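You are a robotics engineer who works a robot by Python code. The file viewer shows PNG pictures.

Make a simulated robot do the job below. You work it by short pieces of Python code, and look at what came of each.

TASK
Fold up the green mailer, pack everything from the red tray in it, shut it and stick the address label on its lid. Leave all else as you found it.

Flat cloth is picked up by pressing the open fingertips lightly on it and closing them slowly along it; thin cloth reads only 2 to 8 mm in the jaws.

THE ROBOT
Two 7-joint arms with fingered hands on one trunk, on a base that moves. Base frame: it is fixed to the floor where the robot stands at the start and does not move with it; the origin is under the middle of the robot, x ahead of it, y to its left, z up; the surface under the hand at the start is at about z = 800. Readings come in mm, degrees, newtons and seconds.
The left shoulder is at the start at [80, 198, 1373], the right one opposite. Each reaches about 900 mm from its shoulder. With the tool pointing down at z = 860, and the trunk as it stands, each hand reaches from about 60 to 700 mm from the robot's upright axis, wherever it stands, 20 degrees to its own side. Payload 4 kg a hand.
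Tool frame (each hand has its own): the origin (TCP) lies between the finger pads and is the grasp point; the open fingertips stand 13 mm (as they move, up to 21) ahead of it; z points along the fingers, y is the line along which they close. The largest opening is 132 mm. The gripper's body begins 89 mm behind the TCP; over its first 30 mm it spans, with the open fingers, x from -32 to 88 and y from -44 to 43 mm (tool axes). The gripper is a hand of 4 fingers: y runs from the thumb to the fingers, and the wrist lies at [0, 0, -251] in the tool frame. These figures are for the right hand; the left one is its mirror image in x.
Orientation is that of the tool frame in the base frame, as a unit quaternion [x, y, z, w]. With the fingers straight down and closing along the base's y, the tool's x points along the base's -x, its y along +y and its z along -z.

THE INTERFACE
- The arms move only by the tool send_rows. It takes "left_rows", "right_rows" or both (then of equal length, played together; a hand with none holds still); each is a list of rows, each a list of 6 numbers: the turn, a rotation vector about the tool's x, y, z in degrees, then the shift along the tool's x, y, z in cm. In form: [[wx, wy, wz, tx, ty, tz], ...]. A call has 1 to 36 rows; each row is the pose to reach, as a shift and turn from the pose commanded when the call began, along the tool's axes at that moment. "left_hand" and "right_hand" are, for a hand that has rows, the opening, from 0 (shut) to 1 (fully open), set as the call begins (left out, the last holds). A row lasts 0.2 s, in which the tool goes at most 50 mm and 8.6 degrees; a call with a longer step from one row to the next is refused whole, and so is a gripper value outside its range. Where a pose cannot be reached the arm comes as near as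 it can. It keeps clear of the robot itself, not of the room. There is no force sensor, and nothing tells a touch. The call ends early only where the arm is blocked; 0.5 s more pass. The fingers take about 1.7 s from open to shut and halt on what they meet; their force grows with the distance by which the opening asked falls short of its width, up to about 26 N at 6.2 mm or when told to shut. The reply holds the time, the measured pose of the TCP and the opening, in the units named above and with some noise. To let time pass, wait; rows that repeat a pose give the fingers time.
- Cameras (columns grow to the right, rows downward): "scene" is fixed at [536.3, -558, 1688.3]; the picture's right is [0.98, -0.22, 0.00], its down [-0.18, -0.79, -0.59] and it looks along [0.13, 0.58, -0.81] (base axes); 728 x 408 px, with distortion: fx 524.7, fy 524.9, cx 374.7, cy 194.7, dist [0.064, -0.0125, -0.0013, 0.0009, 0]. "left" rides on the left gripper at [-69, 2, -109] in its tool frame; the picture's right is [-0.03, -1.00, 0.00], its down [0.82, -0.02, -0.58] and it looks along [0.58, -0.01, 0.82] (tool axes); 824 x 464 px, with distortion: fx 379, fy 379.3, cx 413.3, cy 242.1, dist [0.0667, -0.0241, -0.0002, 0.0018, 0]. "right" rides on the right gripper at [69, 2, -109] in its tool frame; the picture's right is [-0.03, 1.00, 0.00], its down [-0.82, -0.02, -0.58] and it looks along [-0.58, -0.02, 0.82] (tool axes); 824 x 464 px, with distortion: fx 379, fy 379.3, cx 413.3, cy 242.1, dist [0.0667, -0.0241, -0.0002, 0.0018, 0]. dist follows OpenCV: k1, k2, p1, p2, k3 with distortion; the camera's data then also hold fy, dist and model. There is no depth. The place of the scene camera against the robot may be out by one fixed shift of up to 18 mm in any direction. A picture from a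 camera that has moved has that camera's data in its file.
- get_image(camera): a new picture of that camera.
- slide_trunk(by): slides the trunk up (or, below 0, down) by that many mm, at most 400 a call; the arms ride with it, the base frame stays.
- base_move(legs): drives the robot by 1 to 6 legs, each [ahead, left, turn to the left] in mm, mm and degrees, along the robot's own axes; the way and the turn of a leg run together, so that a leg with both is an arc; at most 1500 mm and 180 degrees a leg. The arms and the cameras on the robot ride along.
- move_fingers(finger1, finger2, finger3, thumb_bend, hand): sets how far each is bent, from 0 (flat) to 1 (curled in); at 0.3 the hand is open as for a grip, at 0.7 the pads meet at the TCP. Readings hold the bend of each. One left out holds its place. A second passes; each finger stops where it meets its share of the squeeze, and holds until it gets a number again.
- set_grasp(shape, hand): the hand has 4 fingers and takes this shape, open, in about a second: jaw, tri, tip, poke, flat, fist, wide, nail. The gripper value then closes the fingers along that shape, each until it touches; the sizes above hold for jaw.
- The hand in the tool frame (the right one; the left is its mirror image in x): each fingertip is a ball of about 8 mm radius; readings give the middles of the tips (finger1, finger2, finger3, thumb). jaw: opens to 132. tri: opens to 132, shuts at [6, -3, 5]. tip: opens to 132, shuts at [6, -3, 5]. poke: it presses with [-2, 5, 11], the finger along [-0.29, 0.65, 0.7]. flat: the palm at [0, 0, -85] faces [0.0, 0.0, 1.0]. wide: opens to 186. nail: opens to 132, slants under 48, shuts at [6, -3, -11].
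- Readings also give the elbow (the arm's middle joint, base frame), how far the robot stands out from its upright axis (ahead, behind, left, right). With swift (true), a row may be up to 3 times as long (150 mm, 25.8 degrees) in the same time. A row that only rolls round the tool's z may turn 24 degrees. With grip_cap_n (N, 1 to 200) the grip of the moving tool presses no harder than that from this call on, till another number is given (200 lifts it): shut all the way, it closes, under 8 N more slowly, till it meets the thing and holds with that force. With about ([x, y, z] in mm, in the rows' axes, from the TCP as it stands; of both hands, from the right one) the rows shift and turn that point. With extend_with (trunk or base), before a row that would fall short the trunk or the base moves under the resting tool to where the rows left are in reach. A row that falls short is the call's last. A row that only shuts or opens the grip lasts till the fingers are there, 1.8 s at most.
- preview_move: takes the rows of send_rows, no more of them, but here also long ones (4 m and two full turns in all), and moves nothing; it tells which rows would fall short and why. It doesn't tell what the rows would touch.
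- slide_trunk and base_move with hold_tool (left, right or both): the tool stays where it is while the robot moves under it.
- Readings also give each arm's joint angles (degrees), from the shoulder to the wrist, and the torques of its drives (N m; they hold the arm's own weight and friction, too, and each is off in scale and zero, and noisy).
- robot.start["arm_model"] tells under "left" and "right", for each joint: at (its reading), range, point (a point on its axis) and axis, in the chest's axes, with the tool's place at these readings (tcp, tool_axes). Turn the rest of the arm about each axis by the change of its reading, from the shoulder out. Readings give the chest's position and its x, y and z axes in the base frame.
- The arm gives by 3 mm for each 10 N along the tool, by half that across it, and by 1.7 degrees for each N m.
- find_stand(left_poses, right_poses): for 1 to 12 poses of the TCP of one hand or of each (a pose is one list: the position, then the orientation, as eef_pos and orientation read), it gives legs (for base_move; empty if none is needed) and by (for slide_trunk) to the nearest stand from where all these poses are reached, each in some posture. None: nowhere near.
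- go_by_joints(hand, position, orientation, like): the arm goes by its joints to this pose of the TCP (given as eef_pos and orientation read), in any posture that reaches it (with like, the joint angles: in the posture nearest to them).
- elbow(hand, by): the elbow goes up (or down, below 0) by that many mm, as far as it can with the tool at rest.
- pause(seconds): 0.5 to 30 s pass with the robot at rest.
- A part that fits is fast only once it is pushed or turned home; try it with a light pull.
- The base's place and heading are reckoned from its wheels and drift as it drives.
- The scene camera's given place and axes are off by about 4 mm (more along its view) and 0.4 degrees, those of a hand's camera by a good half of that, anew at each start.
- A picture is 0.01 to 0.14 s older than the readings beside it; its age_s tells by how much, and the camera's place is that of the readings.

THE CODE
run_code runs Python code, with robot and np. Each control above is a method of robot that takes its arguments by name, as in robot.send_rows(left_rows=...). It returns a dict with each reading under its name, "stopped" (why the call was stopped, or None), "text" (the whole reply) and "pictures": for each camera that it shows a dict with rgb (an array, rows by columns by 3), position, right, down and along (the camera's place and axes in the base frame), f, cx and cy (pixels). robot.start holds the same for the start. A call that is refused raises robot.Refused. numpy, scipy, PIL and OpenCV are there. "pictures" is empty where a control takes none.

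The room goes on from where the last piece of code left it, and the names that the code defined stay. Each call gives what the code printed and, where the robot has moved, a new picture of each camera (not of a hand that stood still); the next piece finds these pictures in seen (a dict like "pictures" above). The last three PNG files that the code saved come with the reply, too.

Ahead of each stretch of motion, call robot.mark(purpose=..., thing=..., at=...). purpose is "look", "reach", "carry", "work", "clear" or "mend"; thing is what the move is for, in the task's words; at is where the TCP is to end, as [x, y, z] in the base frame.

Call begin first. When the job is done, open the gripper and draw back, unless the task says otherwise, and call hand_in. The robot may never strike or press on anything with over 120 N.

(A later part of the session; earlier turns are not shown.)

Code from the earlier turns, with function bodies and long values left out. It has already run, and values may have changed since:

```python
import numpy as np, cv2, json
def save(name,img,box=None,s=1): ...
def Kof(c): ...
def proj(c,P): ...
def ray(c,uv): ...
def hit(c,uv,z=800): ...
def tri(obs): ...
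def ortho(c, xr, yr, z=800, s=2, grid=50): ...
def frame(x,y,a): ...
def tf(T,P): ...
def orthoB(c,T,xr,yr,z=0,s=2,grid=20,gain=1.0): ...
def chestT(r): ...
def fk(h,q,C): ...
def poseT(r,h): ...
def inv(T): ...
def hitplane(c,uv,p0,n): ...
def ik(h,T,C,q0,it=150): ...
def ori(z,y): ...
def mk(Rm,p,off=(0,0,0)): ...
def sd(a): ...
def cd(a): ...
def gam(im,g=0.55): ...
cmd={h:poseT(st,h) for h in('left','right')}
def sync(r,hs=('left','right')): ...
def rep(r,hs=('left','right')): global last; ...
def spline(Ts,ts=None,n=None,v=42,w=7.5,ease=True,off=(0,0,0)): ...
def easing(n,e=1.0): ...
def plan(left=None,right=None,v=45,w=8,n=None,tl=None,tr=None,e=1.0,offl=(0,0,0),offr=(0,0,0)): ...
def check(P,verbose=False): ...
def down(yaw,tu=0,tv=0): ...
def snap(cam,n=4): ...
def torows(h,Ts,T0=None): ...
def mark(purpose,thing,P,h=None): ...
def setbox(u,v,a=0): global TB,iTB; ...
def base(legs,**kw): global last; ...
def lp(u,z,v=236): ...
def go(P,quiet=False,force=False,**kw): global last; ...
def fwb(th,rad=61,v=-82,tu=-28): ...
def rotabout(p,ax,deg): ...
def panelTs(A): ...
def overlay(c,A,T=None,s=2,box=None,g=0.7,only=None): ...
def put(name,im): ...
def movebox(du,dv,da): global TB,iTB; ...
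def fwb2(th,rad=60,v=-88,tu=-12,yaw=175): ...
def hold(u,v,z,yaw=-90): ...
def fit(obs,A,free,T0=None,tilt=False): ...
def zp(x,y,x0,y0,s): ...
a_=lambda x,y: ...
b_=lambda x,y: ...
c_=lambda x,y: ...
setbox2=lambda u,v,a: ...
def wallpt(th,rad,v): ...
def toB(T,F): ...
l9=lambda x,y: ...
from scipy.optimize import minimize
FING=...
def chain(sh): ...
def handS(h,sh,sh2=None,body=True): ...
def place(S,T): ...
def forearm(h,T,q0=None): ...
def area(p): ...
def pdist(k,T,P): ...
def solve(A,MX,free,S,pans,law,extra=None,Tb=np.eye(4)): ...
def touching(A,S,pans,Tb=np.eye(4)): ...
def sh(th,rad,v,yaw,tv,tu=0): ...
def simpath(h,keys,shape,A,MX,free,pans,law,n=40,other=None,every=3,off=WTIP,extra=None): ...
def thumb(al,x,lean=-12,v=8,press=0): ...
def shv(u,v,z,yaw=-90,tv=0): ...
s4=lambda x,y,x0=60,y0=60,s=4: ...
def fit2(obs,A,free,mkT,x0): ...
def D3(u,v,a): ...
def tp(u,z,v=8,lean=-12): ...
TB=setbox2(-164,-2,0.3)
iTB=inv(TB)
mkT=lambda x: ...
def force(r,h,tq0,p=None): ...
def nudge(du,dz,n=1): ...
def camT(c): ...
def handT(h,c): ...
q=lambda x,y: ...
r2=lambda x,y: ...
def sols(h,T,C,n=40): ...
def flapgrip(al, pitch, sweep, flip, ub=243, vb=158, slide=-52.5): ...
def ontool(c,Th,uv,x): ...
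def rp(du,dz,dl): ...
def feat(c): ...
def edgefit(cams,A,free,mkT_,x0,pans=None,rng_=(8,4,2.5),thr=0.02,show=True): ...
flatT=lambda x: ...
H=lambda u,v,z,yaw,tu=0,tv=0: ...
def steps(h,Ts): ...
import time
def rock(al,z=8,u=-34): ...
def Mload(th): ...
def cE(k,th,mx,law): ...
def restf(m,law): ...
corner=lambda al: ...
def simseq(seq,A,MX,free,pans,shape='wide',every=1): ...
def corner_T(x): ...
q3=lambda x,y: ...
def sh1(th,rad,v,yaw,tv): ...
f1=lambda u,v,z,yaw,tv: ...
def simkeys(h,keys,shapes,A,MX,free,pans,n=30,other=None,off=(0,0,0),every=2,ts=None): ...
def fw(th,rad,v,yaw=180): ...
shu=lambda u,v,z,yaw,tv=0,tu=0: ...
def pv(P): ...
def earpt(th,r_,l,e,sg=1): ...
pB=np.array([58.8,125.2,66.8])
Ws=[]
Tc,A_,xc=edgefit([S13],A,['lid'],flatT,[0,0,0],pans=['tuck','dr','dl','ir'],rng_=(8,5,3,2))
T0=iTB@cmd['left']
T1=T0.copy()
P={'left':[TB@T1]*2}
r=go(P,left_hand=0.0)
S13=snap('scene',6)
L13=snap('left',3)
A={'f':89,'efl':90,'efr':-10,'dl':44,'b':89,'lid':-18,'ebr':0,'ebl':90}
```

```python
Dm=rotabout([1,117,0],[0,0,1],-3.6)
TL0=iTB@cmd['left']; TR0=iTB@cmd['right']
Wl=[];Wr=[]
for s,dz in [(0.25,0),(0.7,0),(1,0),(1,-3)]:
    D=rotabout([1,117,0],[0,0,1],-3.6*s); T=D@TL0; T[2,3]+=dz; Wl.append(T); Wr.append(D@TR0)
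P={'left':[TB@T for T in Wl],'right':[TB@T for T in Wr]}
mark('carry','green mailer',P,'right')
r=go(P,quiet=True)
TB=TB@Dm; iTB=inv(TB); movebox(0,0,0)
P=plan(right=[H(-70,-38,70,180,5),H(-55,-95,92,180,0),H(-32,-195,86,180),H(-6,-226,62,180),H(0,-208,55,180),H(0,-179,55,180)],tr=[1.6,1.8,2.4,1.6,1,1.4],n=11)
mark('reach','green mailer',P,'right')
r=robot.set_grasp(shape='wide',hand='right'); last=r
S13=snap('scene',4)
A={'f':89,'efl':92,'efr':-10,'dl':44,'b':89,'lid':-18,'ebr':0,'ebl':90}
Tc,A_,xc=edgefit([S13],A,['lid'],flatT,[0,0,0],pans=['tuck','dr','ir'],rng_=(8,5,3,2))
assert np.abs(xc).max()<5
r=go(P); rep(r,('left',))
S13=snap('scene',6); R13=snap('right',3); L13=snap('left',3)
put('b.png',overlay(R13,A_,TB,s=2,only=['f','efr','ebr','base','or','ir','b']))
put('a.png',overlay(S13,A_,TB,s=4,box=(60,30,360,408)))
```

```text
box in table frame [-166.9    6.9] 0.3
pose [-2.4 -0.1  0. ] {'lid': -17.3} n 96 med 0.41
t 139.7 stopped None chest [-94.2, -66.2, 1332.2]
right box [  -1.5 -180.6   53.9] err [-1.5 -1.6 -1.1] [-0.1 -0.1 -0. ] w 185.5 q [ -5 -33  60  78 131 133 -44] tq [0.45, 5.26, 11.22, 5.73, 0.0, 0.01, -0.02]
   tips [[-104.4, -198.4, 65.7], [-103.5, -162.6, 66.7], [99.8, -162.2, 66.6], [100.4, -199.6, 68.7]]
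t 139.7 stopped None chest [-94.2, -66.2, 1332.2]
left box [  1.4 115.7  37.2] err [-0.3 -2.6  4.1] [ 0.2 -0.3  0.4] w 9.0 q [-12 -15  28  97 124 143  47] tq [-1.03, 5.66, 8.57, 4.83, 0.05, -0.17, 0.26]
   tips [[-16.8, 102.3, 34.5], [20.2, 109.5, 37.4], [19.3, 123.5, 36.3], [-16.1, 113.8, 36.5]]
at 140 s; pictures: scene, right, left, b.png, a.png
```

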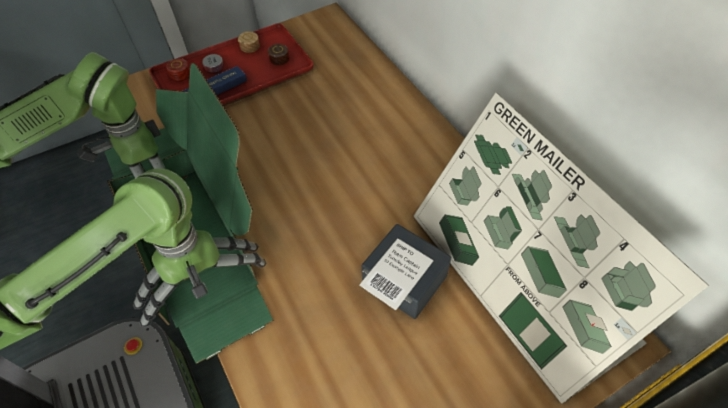

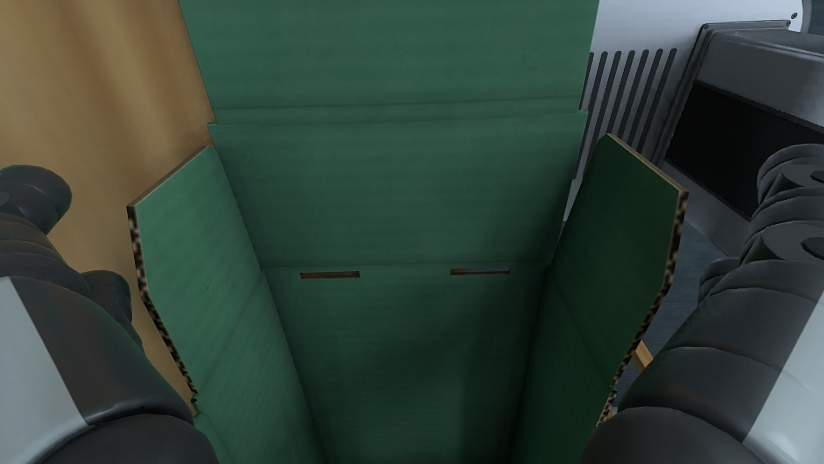

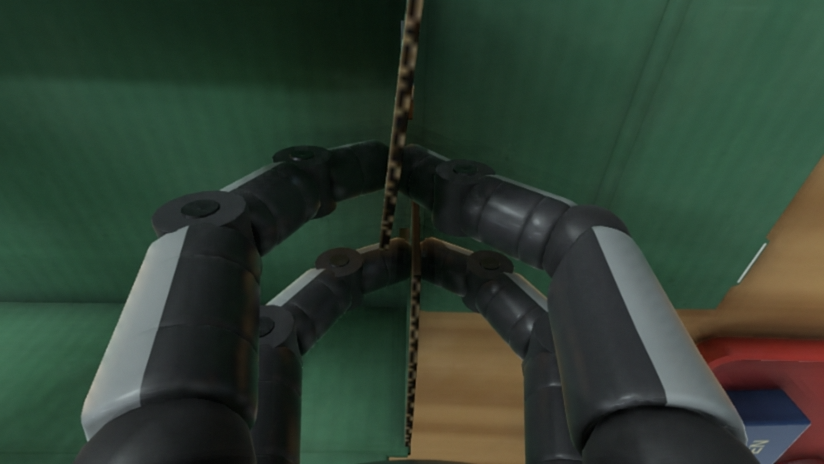

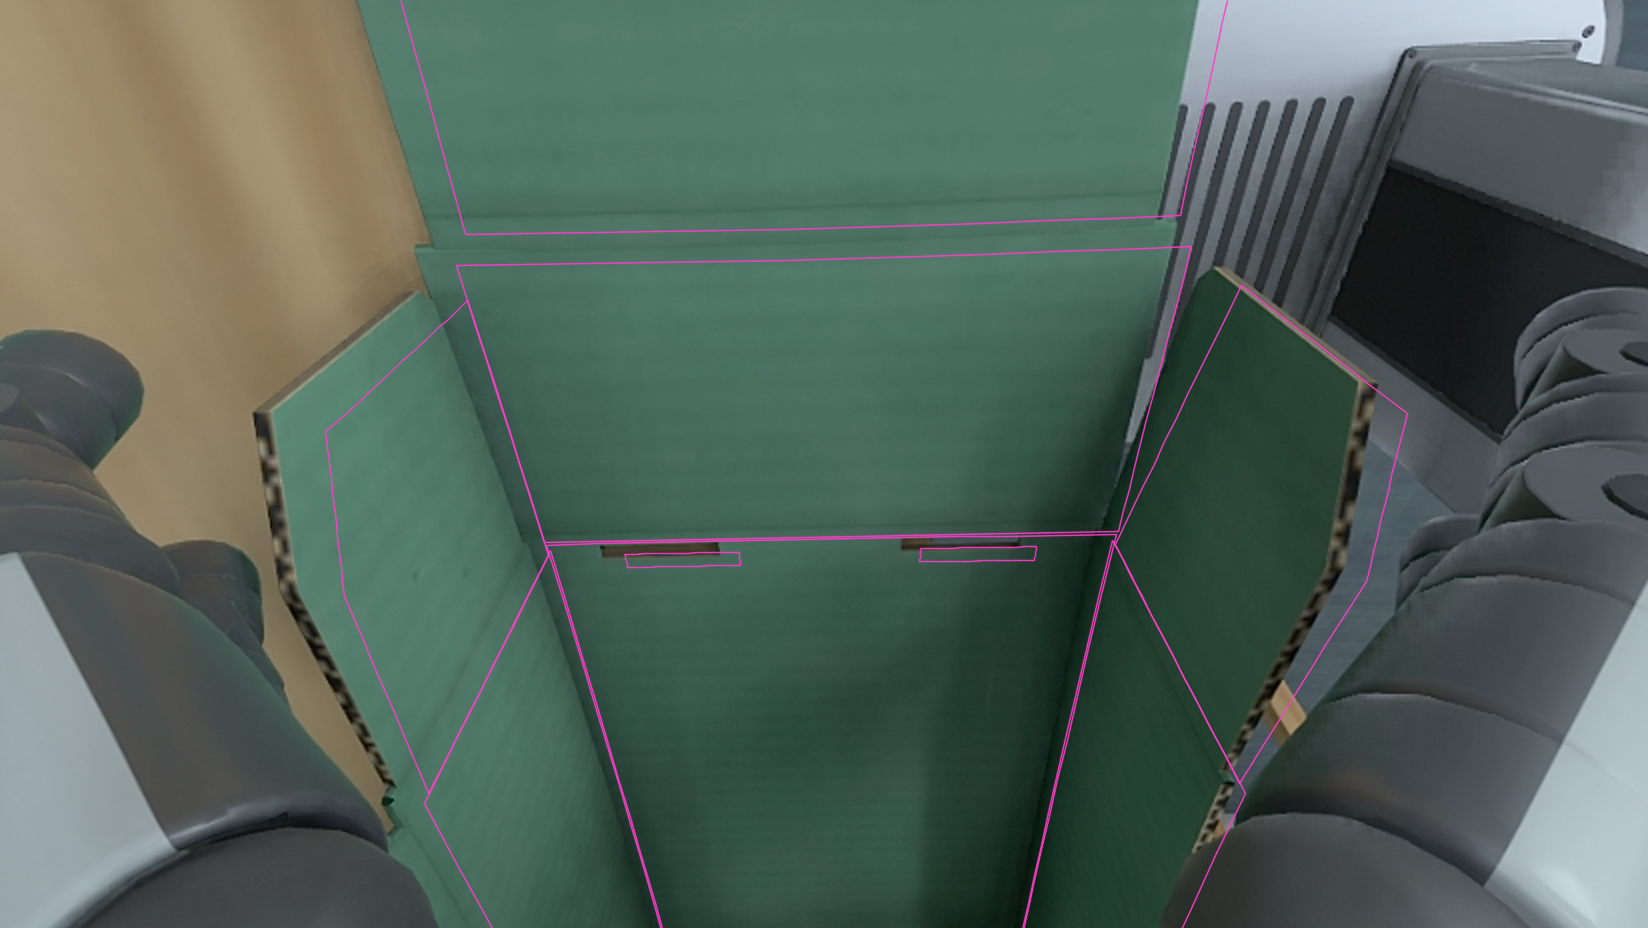

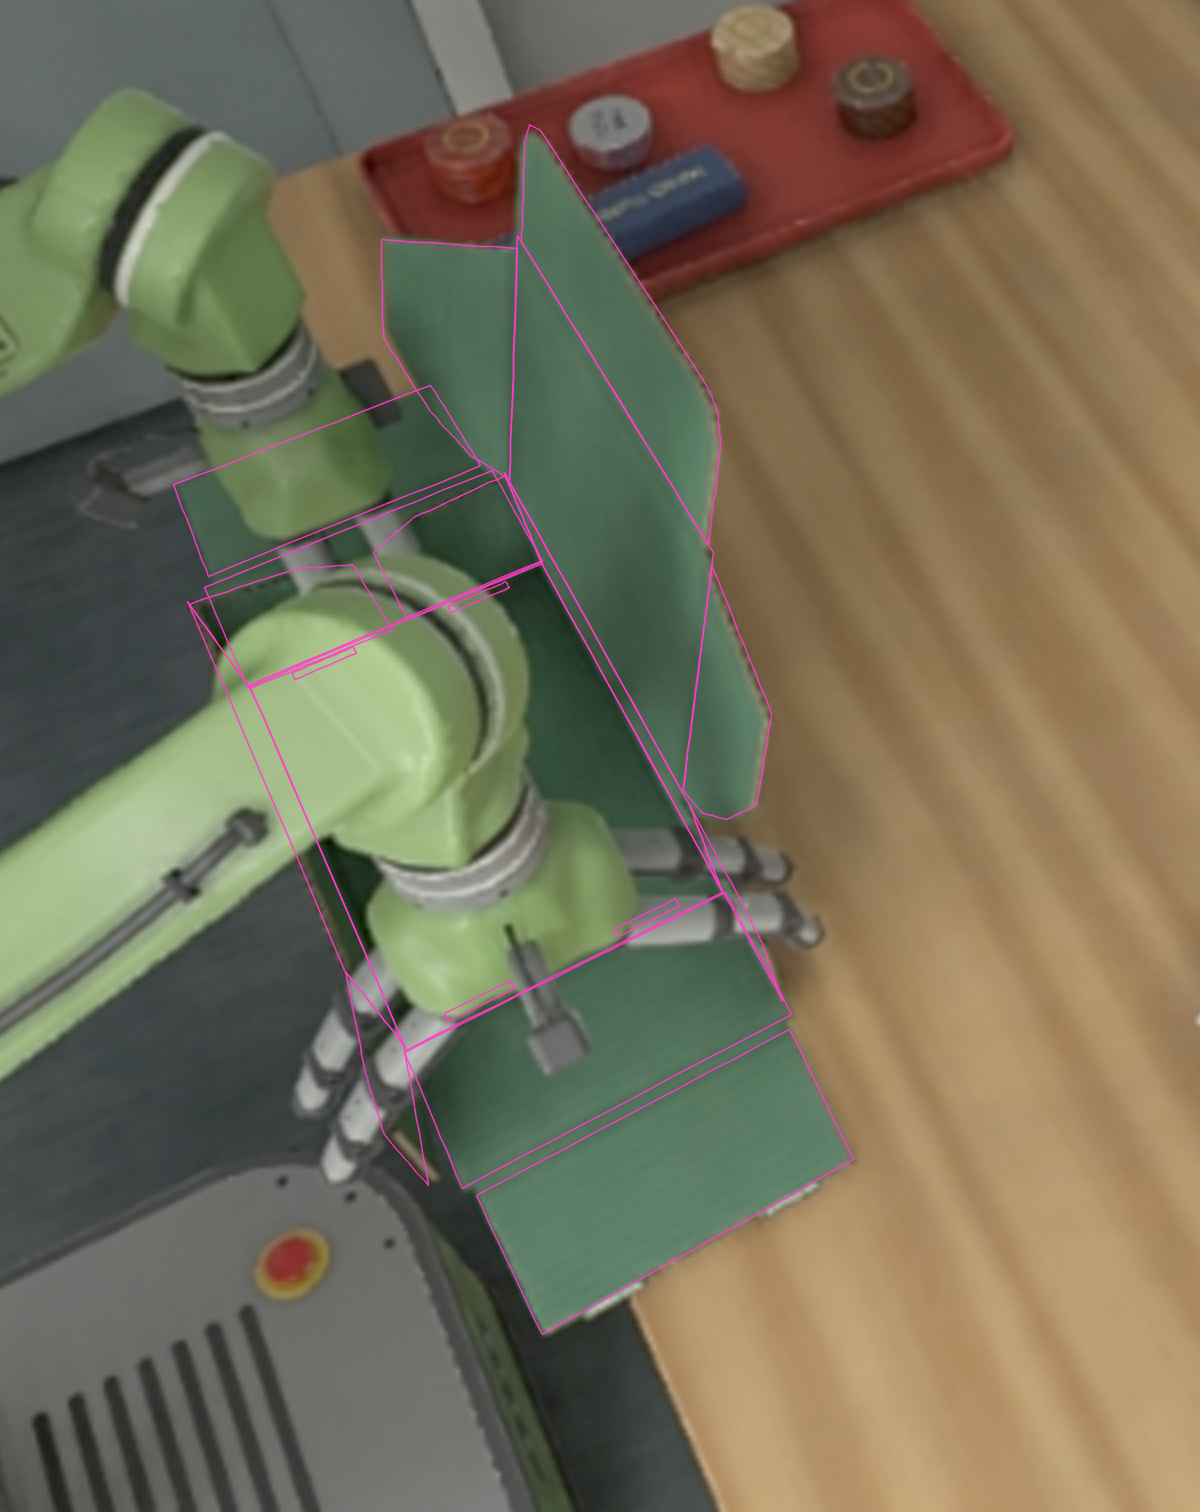

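```python
vs=[-179,-179,-177,-174,-170,-165,-159,-151,-140,-126,-112,-100,-93,-91]
us=[2,4,5]+[5]*11
P={'right':[TB@H(u,v,55,180) for u,v in zip(us,vs)]}
mark('work','green mailer',P,'right')
r=go(P,right_hand=0.195); rep(r,('left',))
S13=snap('scene',6); R13=snap('right',3); L13=snap('left',3)
A={'f':89,'efl':92,'efr':150,'dl':44,'b':89,'lid':-18,'ebr':150,'ebl':90}
Tc,A_,xc=edgefit([S13],A,['lid'],flatT,[0,0,0],pans=['tuck','dr','ir'],rng_=(8,5,3,2))
put('b.png',overlay(R13,A_,Tc,s=2,only=['f','efr','ebr','base','or','ir','b']))
```

```text
t 143.0 stopped None chest [-94.1, -66.1, 1332.2]
right box [  5.  -93.2  53.4] err [-0.  -2.2 -1.6] [ 0.1 -0.1 -0. ] w 37.1 q [-20 -26  57  75 130 134 -30] tq [0.06, 6.25, 11.59, 5.77, 0.12, 0.16, -0.03]
   tips [[-20.7, -111.4, 49.0], [-21.9, -75.4, 46.8], [32.0, -75.5, 47.8], [31.2, -112.3, 49.0]]
t 143.0 stopped None chest [-94.1, -66.1, 1332.2]
left box [  1.5 115.9  37.4] err [-0.1 -2.4  4.3] [ 0.2 -0.3  0.3] w 8.9 q [-12 -15  28  97 124 143  47] tq [-0.95, 5.66, 7.88, 4.34, 0.13, -0.2, 0.3]
   tips [[-16.7, 102.5, 34.7], [20.4, 109.6, 37.6], [19.5, 123.6, 36.5], [-15.9, 114.0, 36.7]]
pose [-1.9 -0.   0. ] {'lid': -17.5} n 96 med 0.43
at 143 s; pictures: scene, right, b.png
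```

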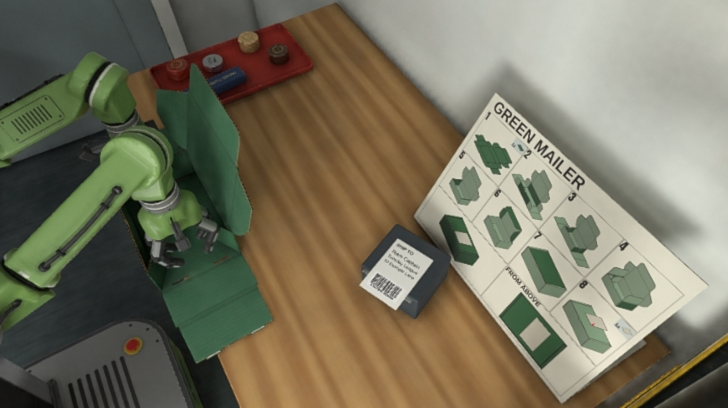

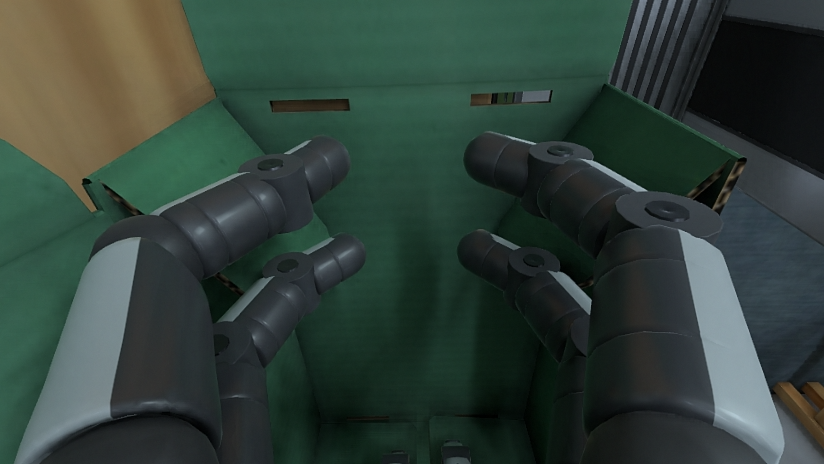

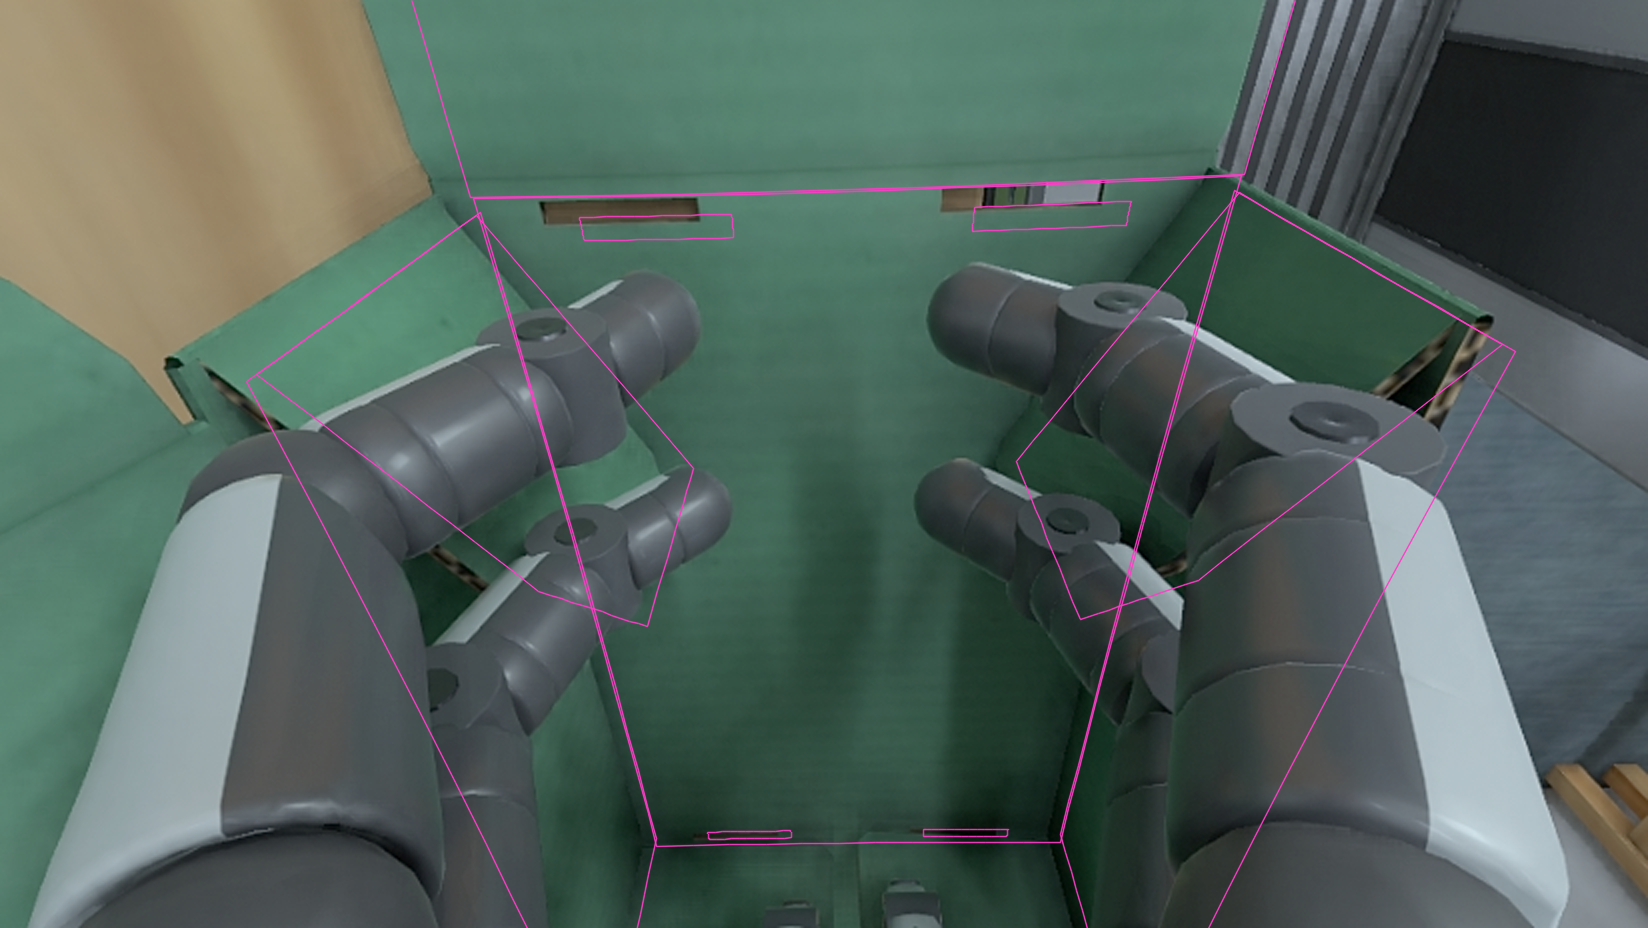

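```python
_ys=[8,55,74,102]; _sh=np.array([FING[k] for k in('j0','j92','open','wide')],float)
def fshape(y): return np.array([[np.interp(y,_ys,_sh[:,i,j]) for j in(0,1)] for i in range(4)])
def hand2(tv,tz,tilt,y):
    """mirrored plane (v outward, z up); TCP (tv,tz); tilt = wrist outward; returns circles"""
    c=fshape(y); S=[]
    for s in(-1,1):
        for (a,b,r0,r1,n) in((0,1,12,11,9),(1,2,11,9.5,9),(2,3,9.5,8,6)):
            for t in np.linspace(0,1,n)[1:]:
                p=c[a]*(1-t)+c[b]*t; S.append([s*p[0],p[1],r0*(1-t)+r1*t])
    for yy in(-30,-15,0,15,30): S.append([yy,-99,14])
    for zz in(-115,-135): S+=[[-30,zz,14],[30,zz,14]]
    S=np.array(S); return np.c_[tv+S[:,0]*cd(tilt)-S[:,1]*sd(tilt),tz-S[:,1]*cd(tilt)-S[:,0]*sd(tilt),S[:,2]]
def tcp_from_tip(v,z,tilt,y):
    zt=fshape(y)[3,1]; return v+y*cd(tilt)+zt*sd(tilt), z+zt*cd(tilt)-y*sd(tilt)
LS=[75.5,7,71.5]
def chain2(x):
    a=np.radians(np.cumsum(x)); d=np.c_[np.cos(a),np.sin(a)]
    P=np.vstack([[120.5,1.3],[120.5,1.3]+np.cumsum(d*np.array(LS)[:,None],0)]); return P,d
def cont2(x,S):
    P,d=chain2(x); q=S[:,None,:2]-P[None,:3]; t=np.clip((q*d).sum(-1),0,LS); e=q-t[...,None]*d
    dist=np.linalg.norm(e,axis=-1); k=dist.argmin(1); i=np.arange(len(S))
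    return S[:,2]+1.25-dist[i,k],k,t[i,k],e[i,k]/np.maximum(dist[i,k],1e-6)[:,None]
def sim2(path,kr=1.,mu=0.3,kb=1.,step=1.0,log=None):
    x=np.zeros(3); mx=np.zeros(3); K=np.array([1.65*kb,1.57*kr,1.57*kr]); fr=np.array([20*kb,19*kr,19*kr]); c=np.pi/180
    ear=np.array([[117.5,z,1.25] for z in(72,66,55,40,25,10)]); Sp=np.vstack([hand2(*path[0]),ear]); out=[]
    for a,b in zip(path,path[1:]):
        a=np.array(a,float);b=np.array(b,float); n=max(1,int(np.abs(hand2(*a)-hand2(*b)).max()/step))
        for s in np.arange(1,n+1)/n:
            S=np.vstack([hand2(*(a+(b-a)*s)),ear]); pen,k,t,nn=cont2(x,Sp); N=4*np.maximum(pen,0); act=np.where(N>0)[0]
            P0,d0=chain2(x); pt0=P0[k[act]]+t[act,None]*d0[k[act]]; tg=np.c_[-nn[act,1],nn[act,0]]; dS=(S-Sp)[act,:2]; x0=x.copy()
            def E(y):
                e=c*(0.5*K*(y-0.43*mx)**2-0.5*K*0.43*np.maximum(y-mx,0)**2+fr*np.sqrt((y-x0)**2+1e-3)).sum()
                P,d=chain2(y); e+=0.05*(P[0,1]+P[1,1])/2+0.05*(P[2,1]+P[3,1])/2+2*(np.maximum(cont2(y,S)[0],0)**2).sum()
                e+=5*max(0,y[0]-91)**2+c*12*max(0,y[0]-55)+2*max(0,2.5-(P[3]+3*d[2])[1])**2*(P[3,0]<111)
                if len(act):
                    pt=P[k[act]]+t[act,None]*d[k[act]]; sl=((pt-pt0-dS)*tg).sum(1); e+=(mu*N[act]*np.sqrt(sl**2+1e-3)).sum()
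                return e
            x=minimize(E,x,method='L-BFGS-B',bounds=[(v-6,v+6) for v in x],options=dict(maxiter=40,eps=1e-4)).x; mx=np.maximum(mx,x); Sp=S
        pen,k,t,nn=cont2(x,Sp)
        nm=lambda i:('in%d'%i if i<21 else 'th%d'%(i-21) if i<42 else 'palm' if i<51 else 'ear')
        out.append((x.copy(),Sp.copy(),' '.join('%s@%s%d:%.1f'%(nm(i),'OSI'[k[i]],t[i],4*pen[i]) for i in np.where(pen>0.01)[0])))
    return out
def draw2(outs,name):
    import matplotlib; matplotlib.use('Agg'); import matplotlib.pyplot as plt
tips=[(258,-30,0,102),(255,0,0,102),(238,28,3,102),(210,42,6,102),(186,52,9,102),(166,66,12,102),(147,76,14,102),(128,82,16,102),(116,104,18,102),(102,113,20,102),(86,112,20,80),(73,104,20,56),(65,92,20,34),(63,74,11,34),(63,56,0,34),(78,40,0,26),(94,32,0,18),(105,30,0,12)]
path=[(*tcp_from_tip(v,z,t,y),t,y) for v,z,t,y in tips]
t0=time.time(); o=sim2(path,step=1.5); print(time.time()-t0)
for tp_,(x,S,s) in zip(tips[1:],o): print(tp_,'o %.0f fold %.0f'%(x[0],x[1]+x[2]),'thumb',S[41,:2].round(),s)
```

```text
6.45102858543396
(255, 0, 0, 102) o 4 fold 18 thumb [459.   0.] in11@I71:0.2
(238, 28, 3, 102) o 16 fold 19 thumb [442.  17.] in10@I71:0.3
(210, 42, 6, 102) o 27 fold 20 thumb [413.  21.] in15@I30:0.5
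(186, 52, 9, 102) o 43 fold 20 thumb [387.  20.] in20@S5:0.9
(166, 66, 12, 102) o 61 fold 20 thumb [366.  24.] in20@S1:1.2
(147, 76, 14, 102) o 77 fold 19 thumb [345.  27.] in20@S1:1.3
(128, 82, 16, 102) o 90 fold 19 thumb [324.  26.] in20@S3:1.6 ear@O70:0.2
(116, 104, 18, 102) o 90 fold 29 thumb [310.  41.] in20@I18:1.2 ear@O70:0.4 ear@O64:0.2
(102, 113, 20, 102) o 90 fold 42 thumb [294.  43.] in20@I32:1.0 ear@O70:0.2 ear@O64:0.0
(86, 112, 20, 80) o 90 fold 58 thumb [236.  57.] in20@I41:1.0 ear@O70:0.1
(73, 104, 20, 56) o 90 fold 73 thumb [178.  66.] in20@I46:1.0
(65, 92, 20, 34) o 90 fold 88 thumb [129.  69.] in20@I49:1.0 th20@O67:1.3 ear@O70:0.2
(63, 74, 11, 34) o 90 fold 107 thumb [130.  61.] in20@I51:1.2 th20@O59:0.2
(63, 56, 0, 34) o 89 fold 124 thumb [131.  56.] in20@I57:1.2 th20@O54:0.5
(78, 40, 0, 26) o 89 fold 147 thumb [130.  40.] in20@I53:1.5 th20@O38:2.7
(94, 32, 0, 18) o 88 fold 166 thumb [130.  32.] in20@I49:1.8 th20@O31:3.3
(105, 30, 0, 12) o 89 fold 179 thumb [129.  30.] in20@I47:2.1 th20@O28:5.6 ear@I4:0.2
at 143 s; pictures: none, as the robot has not moved
```

```python
def run2(tips,dv=0,dz=0,lag=0,**kw):
    ys=[t[3] for t in tips]; path=[]
    for i,(v,z,t,y) in enumerate(tips):
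        a,b=tcp_from_tip(v,z,t,y); yy=np.interp(i-lag,range(len(ys)),ys); path.append((a+dv,b+dz,t,yy))
    o=sim2(path,step=2.0,**kw); print(dv,dz,lag,kw,' '.join('%.0f/%.0f'%(x[0],x[1]+x[2]) for x,S,s in o),'|',o[-1][2],'| maxF',max([float(w.split(':')[1]) for x,S,s in o for w in s.split()]+[0]))
    return o
for kw in [dict(kr=0.4),dict(kr=2.5),dict(mu=0.7),dict(mu=0.1),dict(dv=5),dict(dv=-4),dict(dz=5),dict(dz=-5),dict(lag=0.6),dict(lag=-0.6)]:
    o=run2(tips,**kw)
```

```text
0 0 0 {'kr': 0.4} -1/26 3/43 1/36 0/35 0/34 0/33 0/32 0/32 0/31 -0/30 -0/29 -0/28 -0/27 -0/27 -0/26 -1/26 -1/26 |  | maxF 0.2
0 0 0 {'kr': 2.5} 13/0 25/1 36/1 44/2 61/2 77/2 91/2 91/26 91/40 91/57 91/72 91/87 91/106 90/123 89/146 88/165 88/178 | in20@I47:5.3 th20@O28:6.2 ear@I5:1.3 | maxF 6.2
0 0 0 {'mu': 0.7} 1/24 13/24 25/25 43/25 61/25 77/24 90/24 90/30 90/41 90/57 90/73 91/88 90/107 90/124 89/147 88/166 89/179 | in20@I47:2.1 th20@O28:5.6 ear@I4:0.2 | maxF 5.6
0 0 0 {'mu': 0.1} 10/6 21/9 29/16 43/16 61/16 77/16 90/15 90/29 90/42 90/58 90/74 90/88 90/107 88/124 89/147 88/166 89/179 | in20@I47:2.1 th20@O28:5.6 ear@I4:0.2 | maxF 5.6
5 0 0 {} 11/1 20/8 27/15 40/16 58/16 73/16 87/16 90/18 90/35 90/54 90/71 90/88 85/111 83/128 85/150 88/171 83/184 | ear@I67:1.5 | maxF 3.6
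-4 0 0 {} 4/21 16/21 28/22 46/22 64/21 80/21 91/27 89/43 89/48 90/61 90/75 91/87 91/105 91/122 91/143 91/163 91/176 | in20@I47:2.1 th19@O32:5.8 th20@O28:17.0 ear@O70:3.0 ear@O64:2.5 ear@O53:1.8 ear@O38:0.7 | maxF 17.0
0 5 0 {} 3/22 16/22 28/23 45/23 62/23 77/22 90/22 90/25 90/37 90/53 90/68 90/82 90/102 89/120 89/143 88/164 89/179 | in20@I42:2.3 th20@O33:5.8 | maxF 5.8
0 -5 0 {} 11/1 21/7 27/16 41/16 60/16 76/16 91/15 90/36 90/47 90/63 90/79 90/93 90/112 88/128 88/149 88/167 89/180 | in20@I52:2.0 th20@O23:5.2 ear@I4:0.5 | maxF 5.2
0 0 0.6 {} 4/18 16/19 27/20 43/20 61/19 77/19 90/19 90/29 90/42 90/53 90/73 89/86 90/108 89/124 84/143 86/161 88/175 | in20@I49:2.4 ear@I5:2.8 | maxF 3.1
0 0 -0.6 {} 4/18 16/19 27/20 43/20 61/19 77/19 90/19 90/29 91/44 89/62 90/74 90/88 90/107 91/127 91/152 91/172 89/180 | in20@I46:2.1 th20@O28:4.5 | maxF 15.1
at 143 s; pictures: none, as the robot has not moved
```

```python
tips=[(295,-25,0,102),(262,-42,0,102),(228,-42,0,102),(208,-10,0,102),(194,25,2,102),(183,53,6,102),(166,67,10,102),(147,77,13,102),(129,83,16,102),(116,104,18,102),(102,113,20,102),(86,112,20,80),(73,104,20,56),(65,92,20,34),(63,74,11,34),(63,56,0,34),(78,40,0,26),(94,32,0,18),(105,30,0,12)]
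for kw in [dict(),dict(kr=0.4),dict(kr=2.5),dict(mu=0.7)]: o=run2(tips,**kw)
P=plan(right=[H(5,-97,82,180),H(0,-135,103,170),H(-28,-245,95,136),H(-58,-350,66,104),H(-69,-399,25,90)],tr=[1.3,1.7,4,3.8,2.4],n=14)
mark('reach','green mailer',P,'right')
r=go(P,right_hand=1.0)
S13=snap('scene',6); R13=snap('right',3); L13=snap('left',3)
A={'f':89,'efl':92,'efr':80,'dl':44,'b':89,'lid':-18,'ebr':80,'ebl':90}
put('b.png',overlay(R13,A,TB,s=2,only=['f','efr','ebr','base','or','ir','b']))
put('a.png',overlay(S13,A,TB,s=4,box=(60,30,360,408)))
```

```text
0 0 0 {} -0/-0 11/1 22/9 31/15 45/16 61/16 77/15 90/15 91/29 90/42 90/58 90/73 90/88 90/107 89/124 89/147 88/166 89/179 | in20@I47:2.1 th20@O28:5.6 ear@I4:0.2 | maxF 5.6
0 0 0 {'kr': 0.4} -0/-0 0/21 4/43 26/43 45/39 61/38 76/38 89/38 78/68 61/91 48/65 51/62 90/37 90/38 88/38 83/52 79/62 78/61 | in0@I71:13.9 th17@O41:5.7 th18@O37:13.3 th19@O33:21.0 th20@O29:28.6 palm@I71:20.8 palm@I68:0.7 | maxF 28.6
0 0 0 {'kr': 2.5} -0/-0 11/0 27/1 38/1 46/2 62/2 77/2 90/2 91/26 91/40 91/57 91/72 91/87 91/106 90/123 89/146 88/165 88/178 | in20@I47:5.3 th20@O28:6.2 ear@I5:1.3 | maxF 6.2
0 0 0 {'mu': 0.7} -0/-0 11/1 19/16 30/17 45/17 61/17 77/17 90/17 91/28 90/41 90/57 90/73 91/88 90/107 90/124 89/147 88/166 89/179 | in20@I47:2.1 th20@O28:5.6 ear@I4:0.2 | maxF 5.6
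t 147.7 stopped None chest [-93.9, -66.6, 1332.2]
right box [ -70.  -400.9   23.7] err [-1.  -1.9 -1.3] [-0.1 -0.1  0.3] w 186.3 q [ 37 -26  43  87 131 132   4] tq [-0.16, 4.92, 10.15, 5.96, -0.03, -0.03, 0.05]
   tips [[-88.6, -299.6, 34.6], [-52.9, -297.4, 36.8], [-51.4, -502.3, 36.6], [-88.3, -502.3, 38.1]]
at 148 s; pictures: scene, right, b.png, a.png
```

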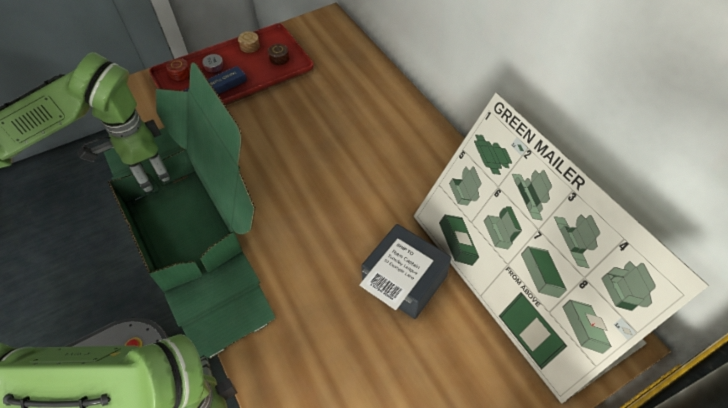

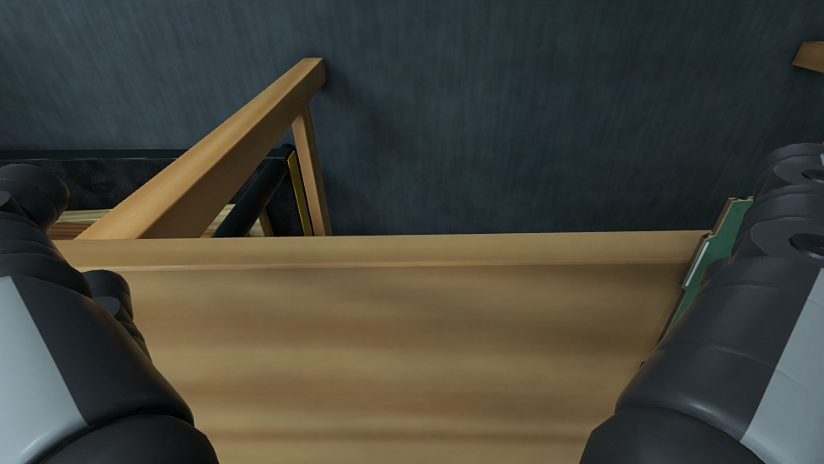

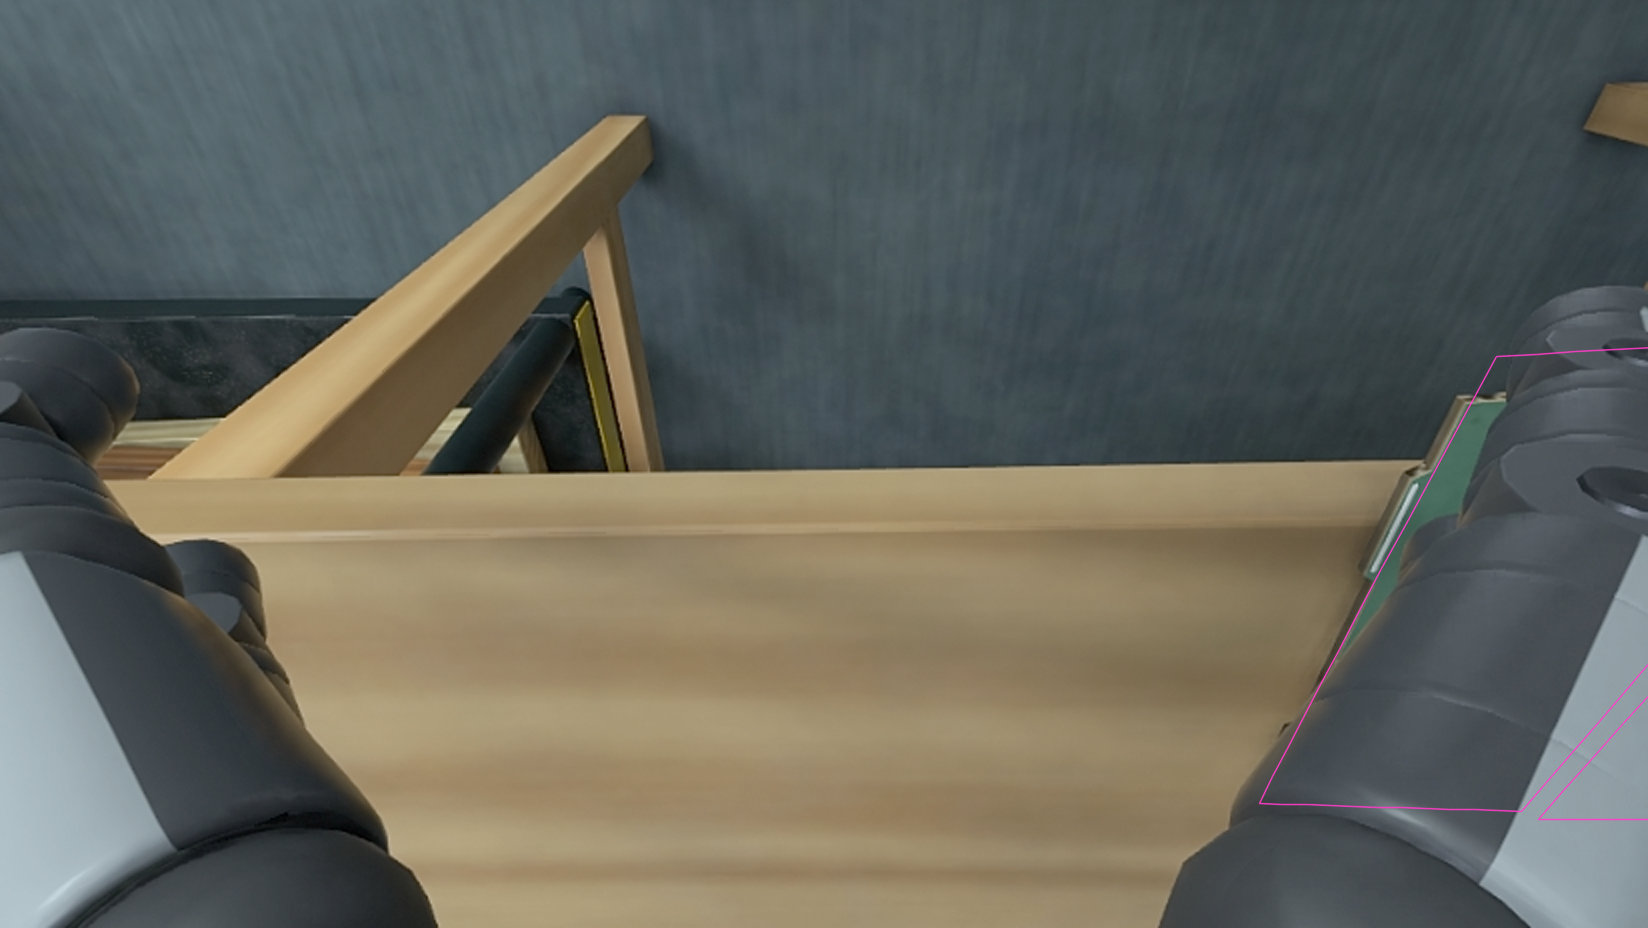

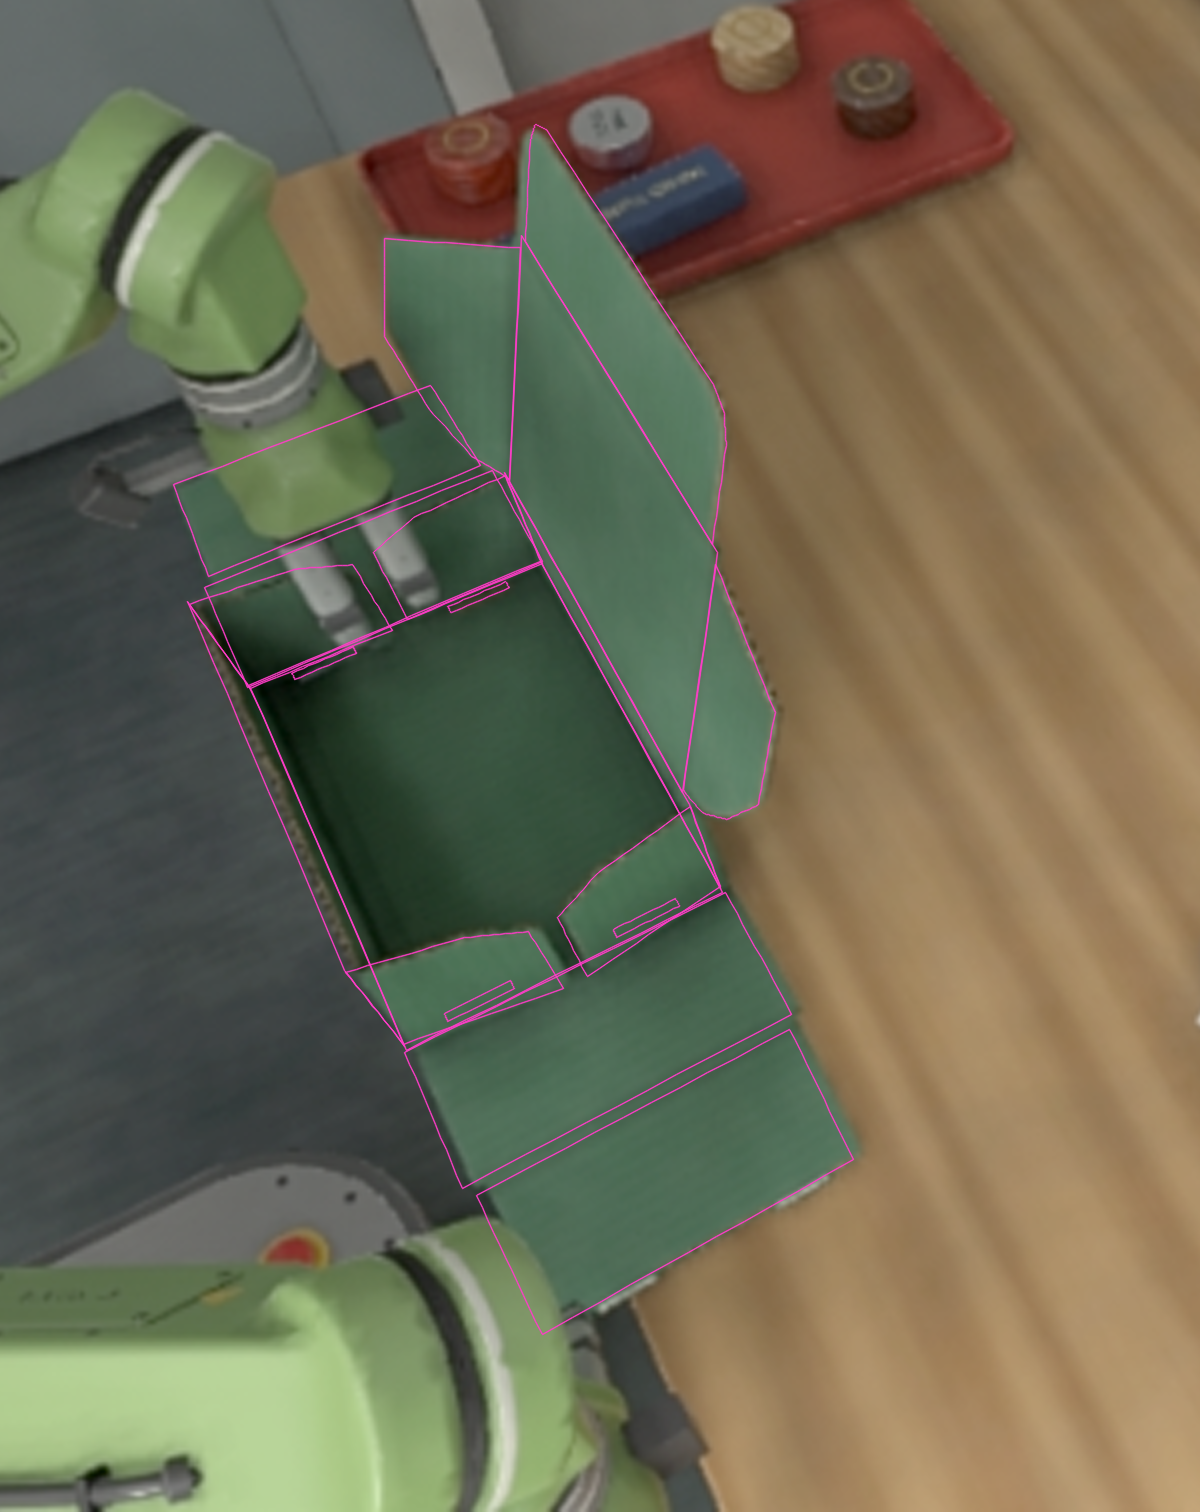

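```python
for nm,uv,z in [('corner',(1472,400),802.5),('tab a',(1417,484),802.5),('tab b',(1374,572),802.5),('edge L',(260,540),800),('edge M',(800,533),800),('edge R',(1370,524),800)]:
    print(nm,tf(iTB,hit(R13,r2(*uv),z)).round(1))
Tc,A_,xc=edgefit([S13],A,['lid','efr','ebr'],flatT,[2,0,0.8],pans=['tuck','dr','ir'],rng_=(8,5,3,2))
put('b.png',overlay(L13,A,Tc,s=2,only=['f','efl','ebl','base','ol','il','b']))
```

```text
corner [ -63.  -278.1    2.5]
tab a [ -43.5 -279.9    2.5]
tab b [ -19.5 -279.2    2.5]
edge L [ -31.3 -526.9    0. ]
edge M [ -30.7 -406.8    0. ]
edge R [ -31.2 -283.     0. ]
pose [ 0.6 -0.6  0.7] {'lid': -17.2, 'efr': 80.0, 'ebr': 80.0} n 88 med 0.44
at 148 s; pictures: b.png
```

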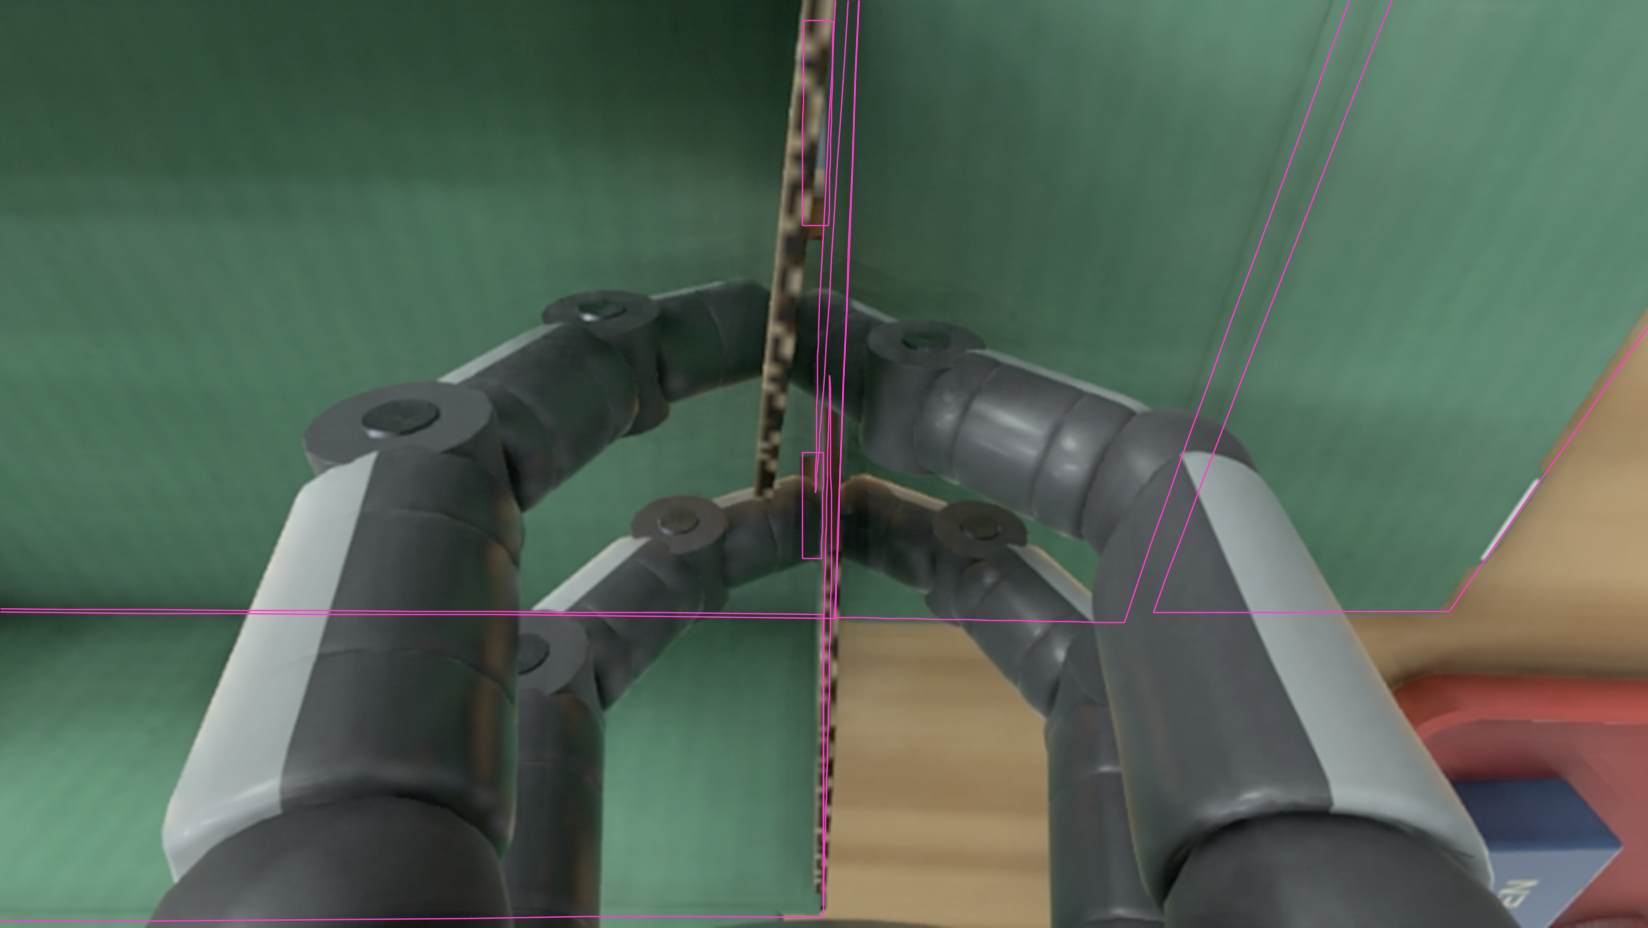

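```python
def sidepose(sg,u,v,z,tilt,y,dv=0,dz=0):
    a,b=tcp_from_tip(v,z,tilt,y)
    return mk(down(-90*sg,0,sg*tilt),[u,sg*a+dv,b+dz])
us=[-67.5]*5+[-52,-28,-6,5,6,6]
Wk=[sidepose(-1,u,*t,dv=-1.1,dz=1) for u,t in zip(us,tips[:11])]
P=plan(right=Wk,tr=[2,1.2,1.2,1.4,1.4,1.4,1.4,1.4,1.4,1.4,1.3],n=18)
print([tf(iTB@T,[-18,102,-13]).round().tolist() for T in P['right']])
mark('work','green mailer',P,'right')
r=go(P); rep(r,('left',))
S13=snap('scene',6); R13=snap('right',3); L13=snap('left',3)
A={'f':89,'efl':95,'efr':90,'dl':44,'b':89,'lid':-18,'ebr':90,'ebl':90,'orr':90,'ir':42}
put('b.png',overlay(R13,A,TB@D3(6,-3,0),s=2,only=['f','efr','ebr','base','or','ir','b']))
put('a.png',overlay(S13,A,Tc,s=4,box=(60,30,360,408)))
```

```text
[[-50.0, -297.0, 23.0], [-50.0, -297.0, -8.0], [-49.0, -294.0, -28.0], [-49.0, -265.0, -41.0], [-49.0, -237.0, -41.0], [-49.0, -219.0, -32.0], [-50.0, -208.0, -7.0], [-50.0, -199.0, 17.0], [-45.0, -191.0, 38.0], [-33.0, -183.0, 55.0], [-17.0, -172.0, 64.0], [-1.0, -160.0, 72.0], [12.0, -148.0, 78.0], [20.0, -135.0, 82.0], [24.0, -126.0, 90.0], [24.0, -117.0, 105.0], [24.0, -107.0, 112.0], [24.0, -103.0, 114.0]]
t 151.8 stopped None chest [-93.2, -65.7, 1333.0]
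right box [   3.6 -195.2   66.9] err [-2.4 -0.7  0. ] [-0.1 -0.3  0.2] w 186.2 q [ 12 -21  43  88 141 148  25] tq [-0.86, 6.84, 10.85, 6.2, 1.29, 1.24, 0.22]
   tips [[-14.7, -103.2, 113.7], [20.4, -103.8, 111.8], [22.2, -294.8, 44.2], [-14.7, -295.3, 45.6]]
t 151.8 stopped None chest [-93.2, -65.7, 1333.0]
left box [  0.4 117.5  35.4] err [-1.3 -0.8  2.3] [-0.8 -0.3  0.4] w 9.8 q [-12 -15  28  98 125 142  47] tq [-1.96, 5.93, 8.48, 5.62, 0.58, 0.27, 0.26]
   tips [[-17.7, 102.2, 32.2], [18.2, 112.0, 36.4], [18.2, 128.6, 32.1], [-18.4, 119.4, 33.5]]
at 152 s; pictures: scene, right, b.png, a.png
```

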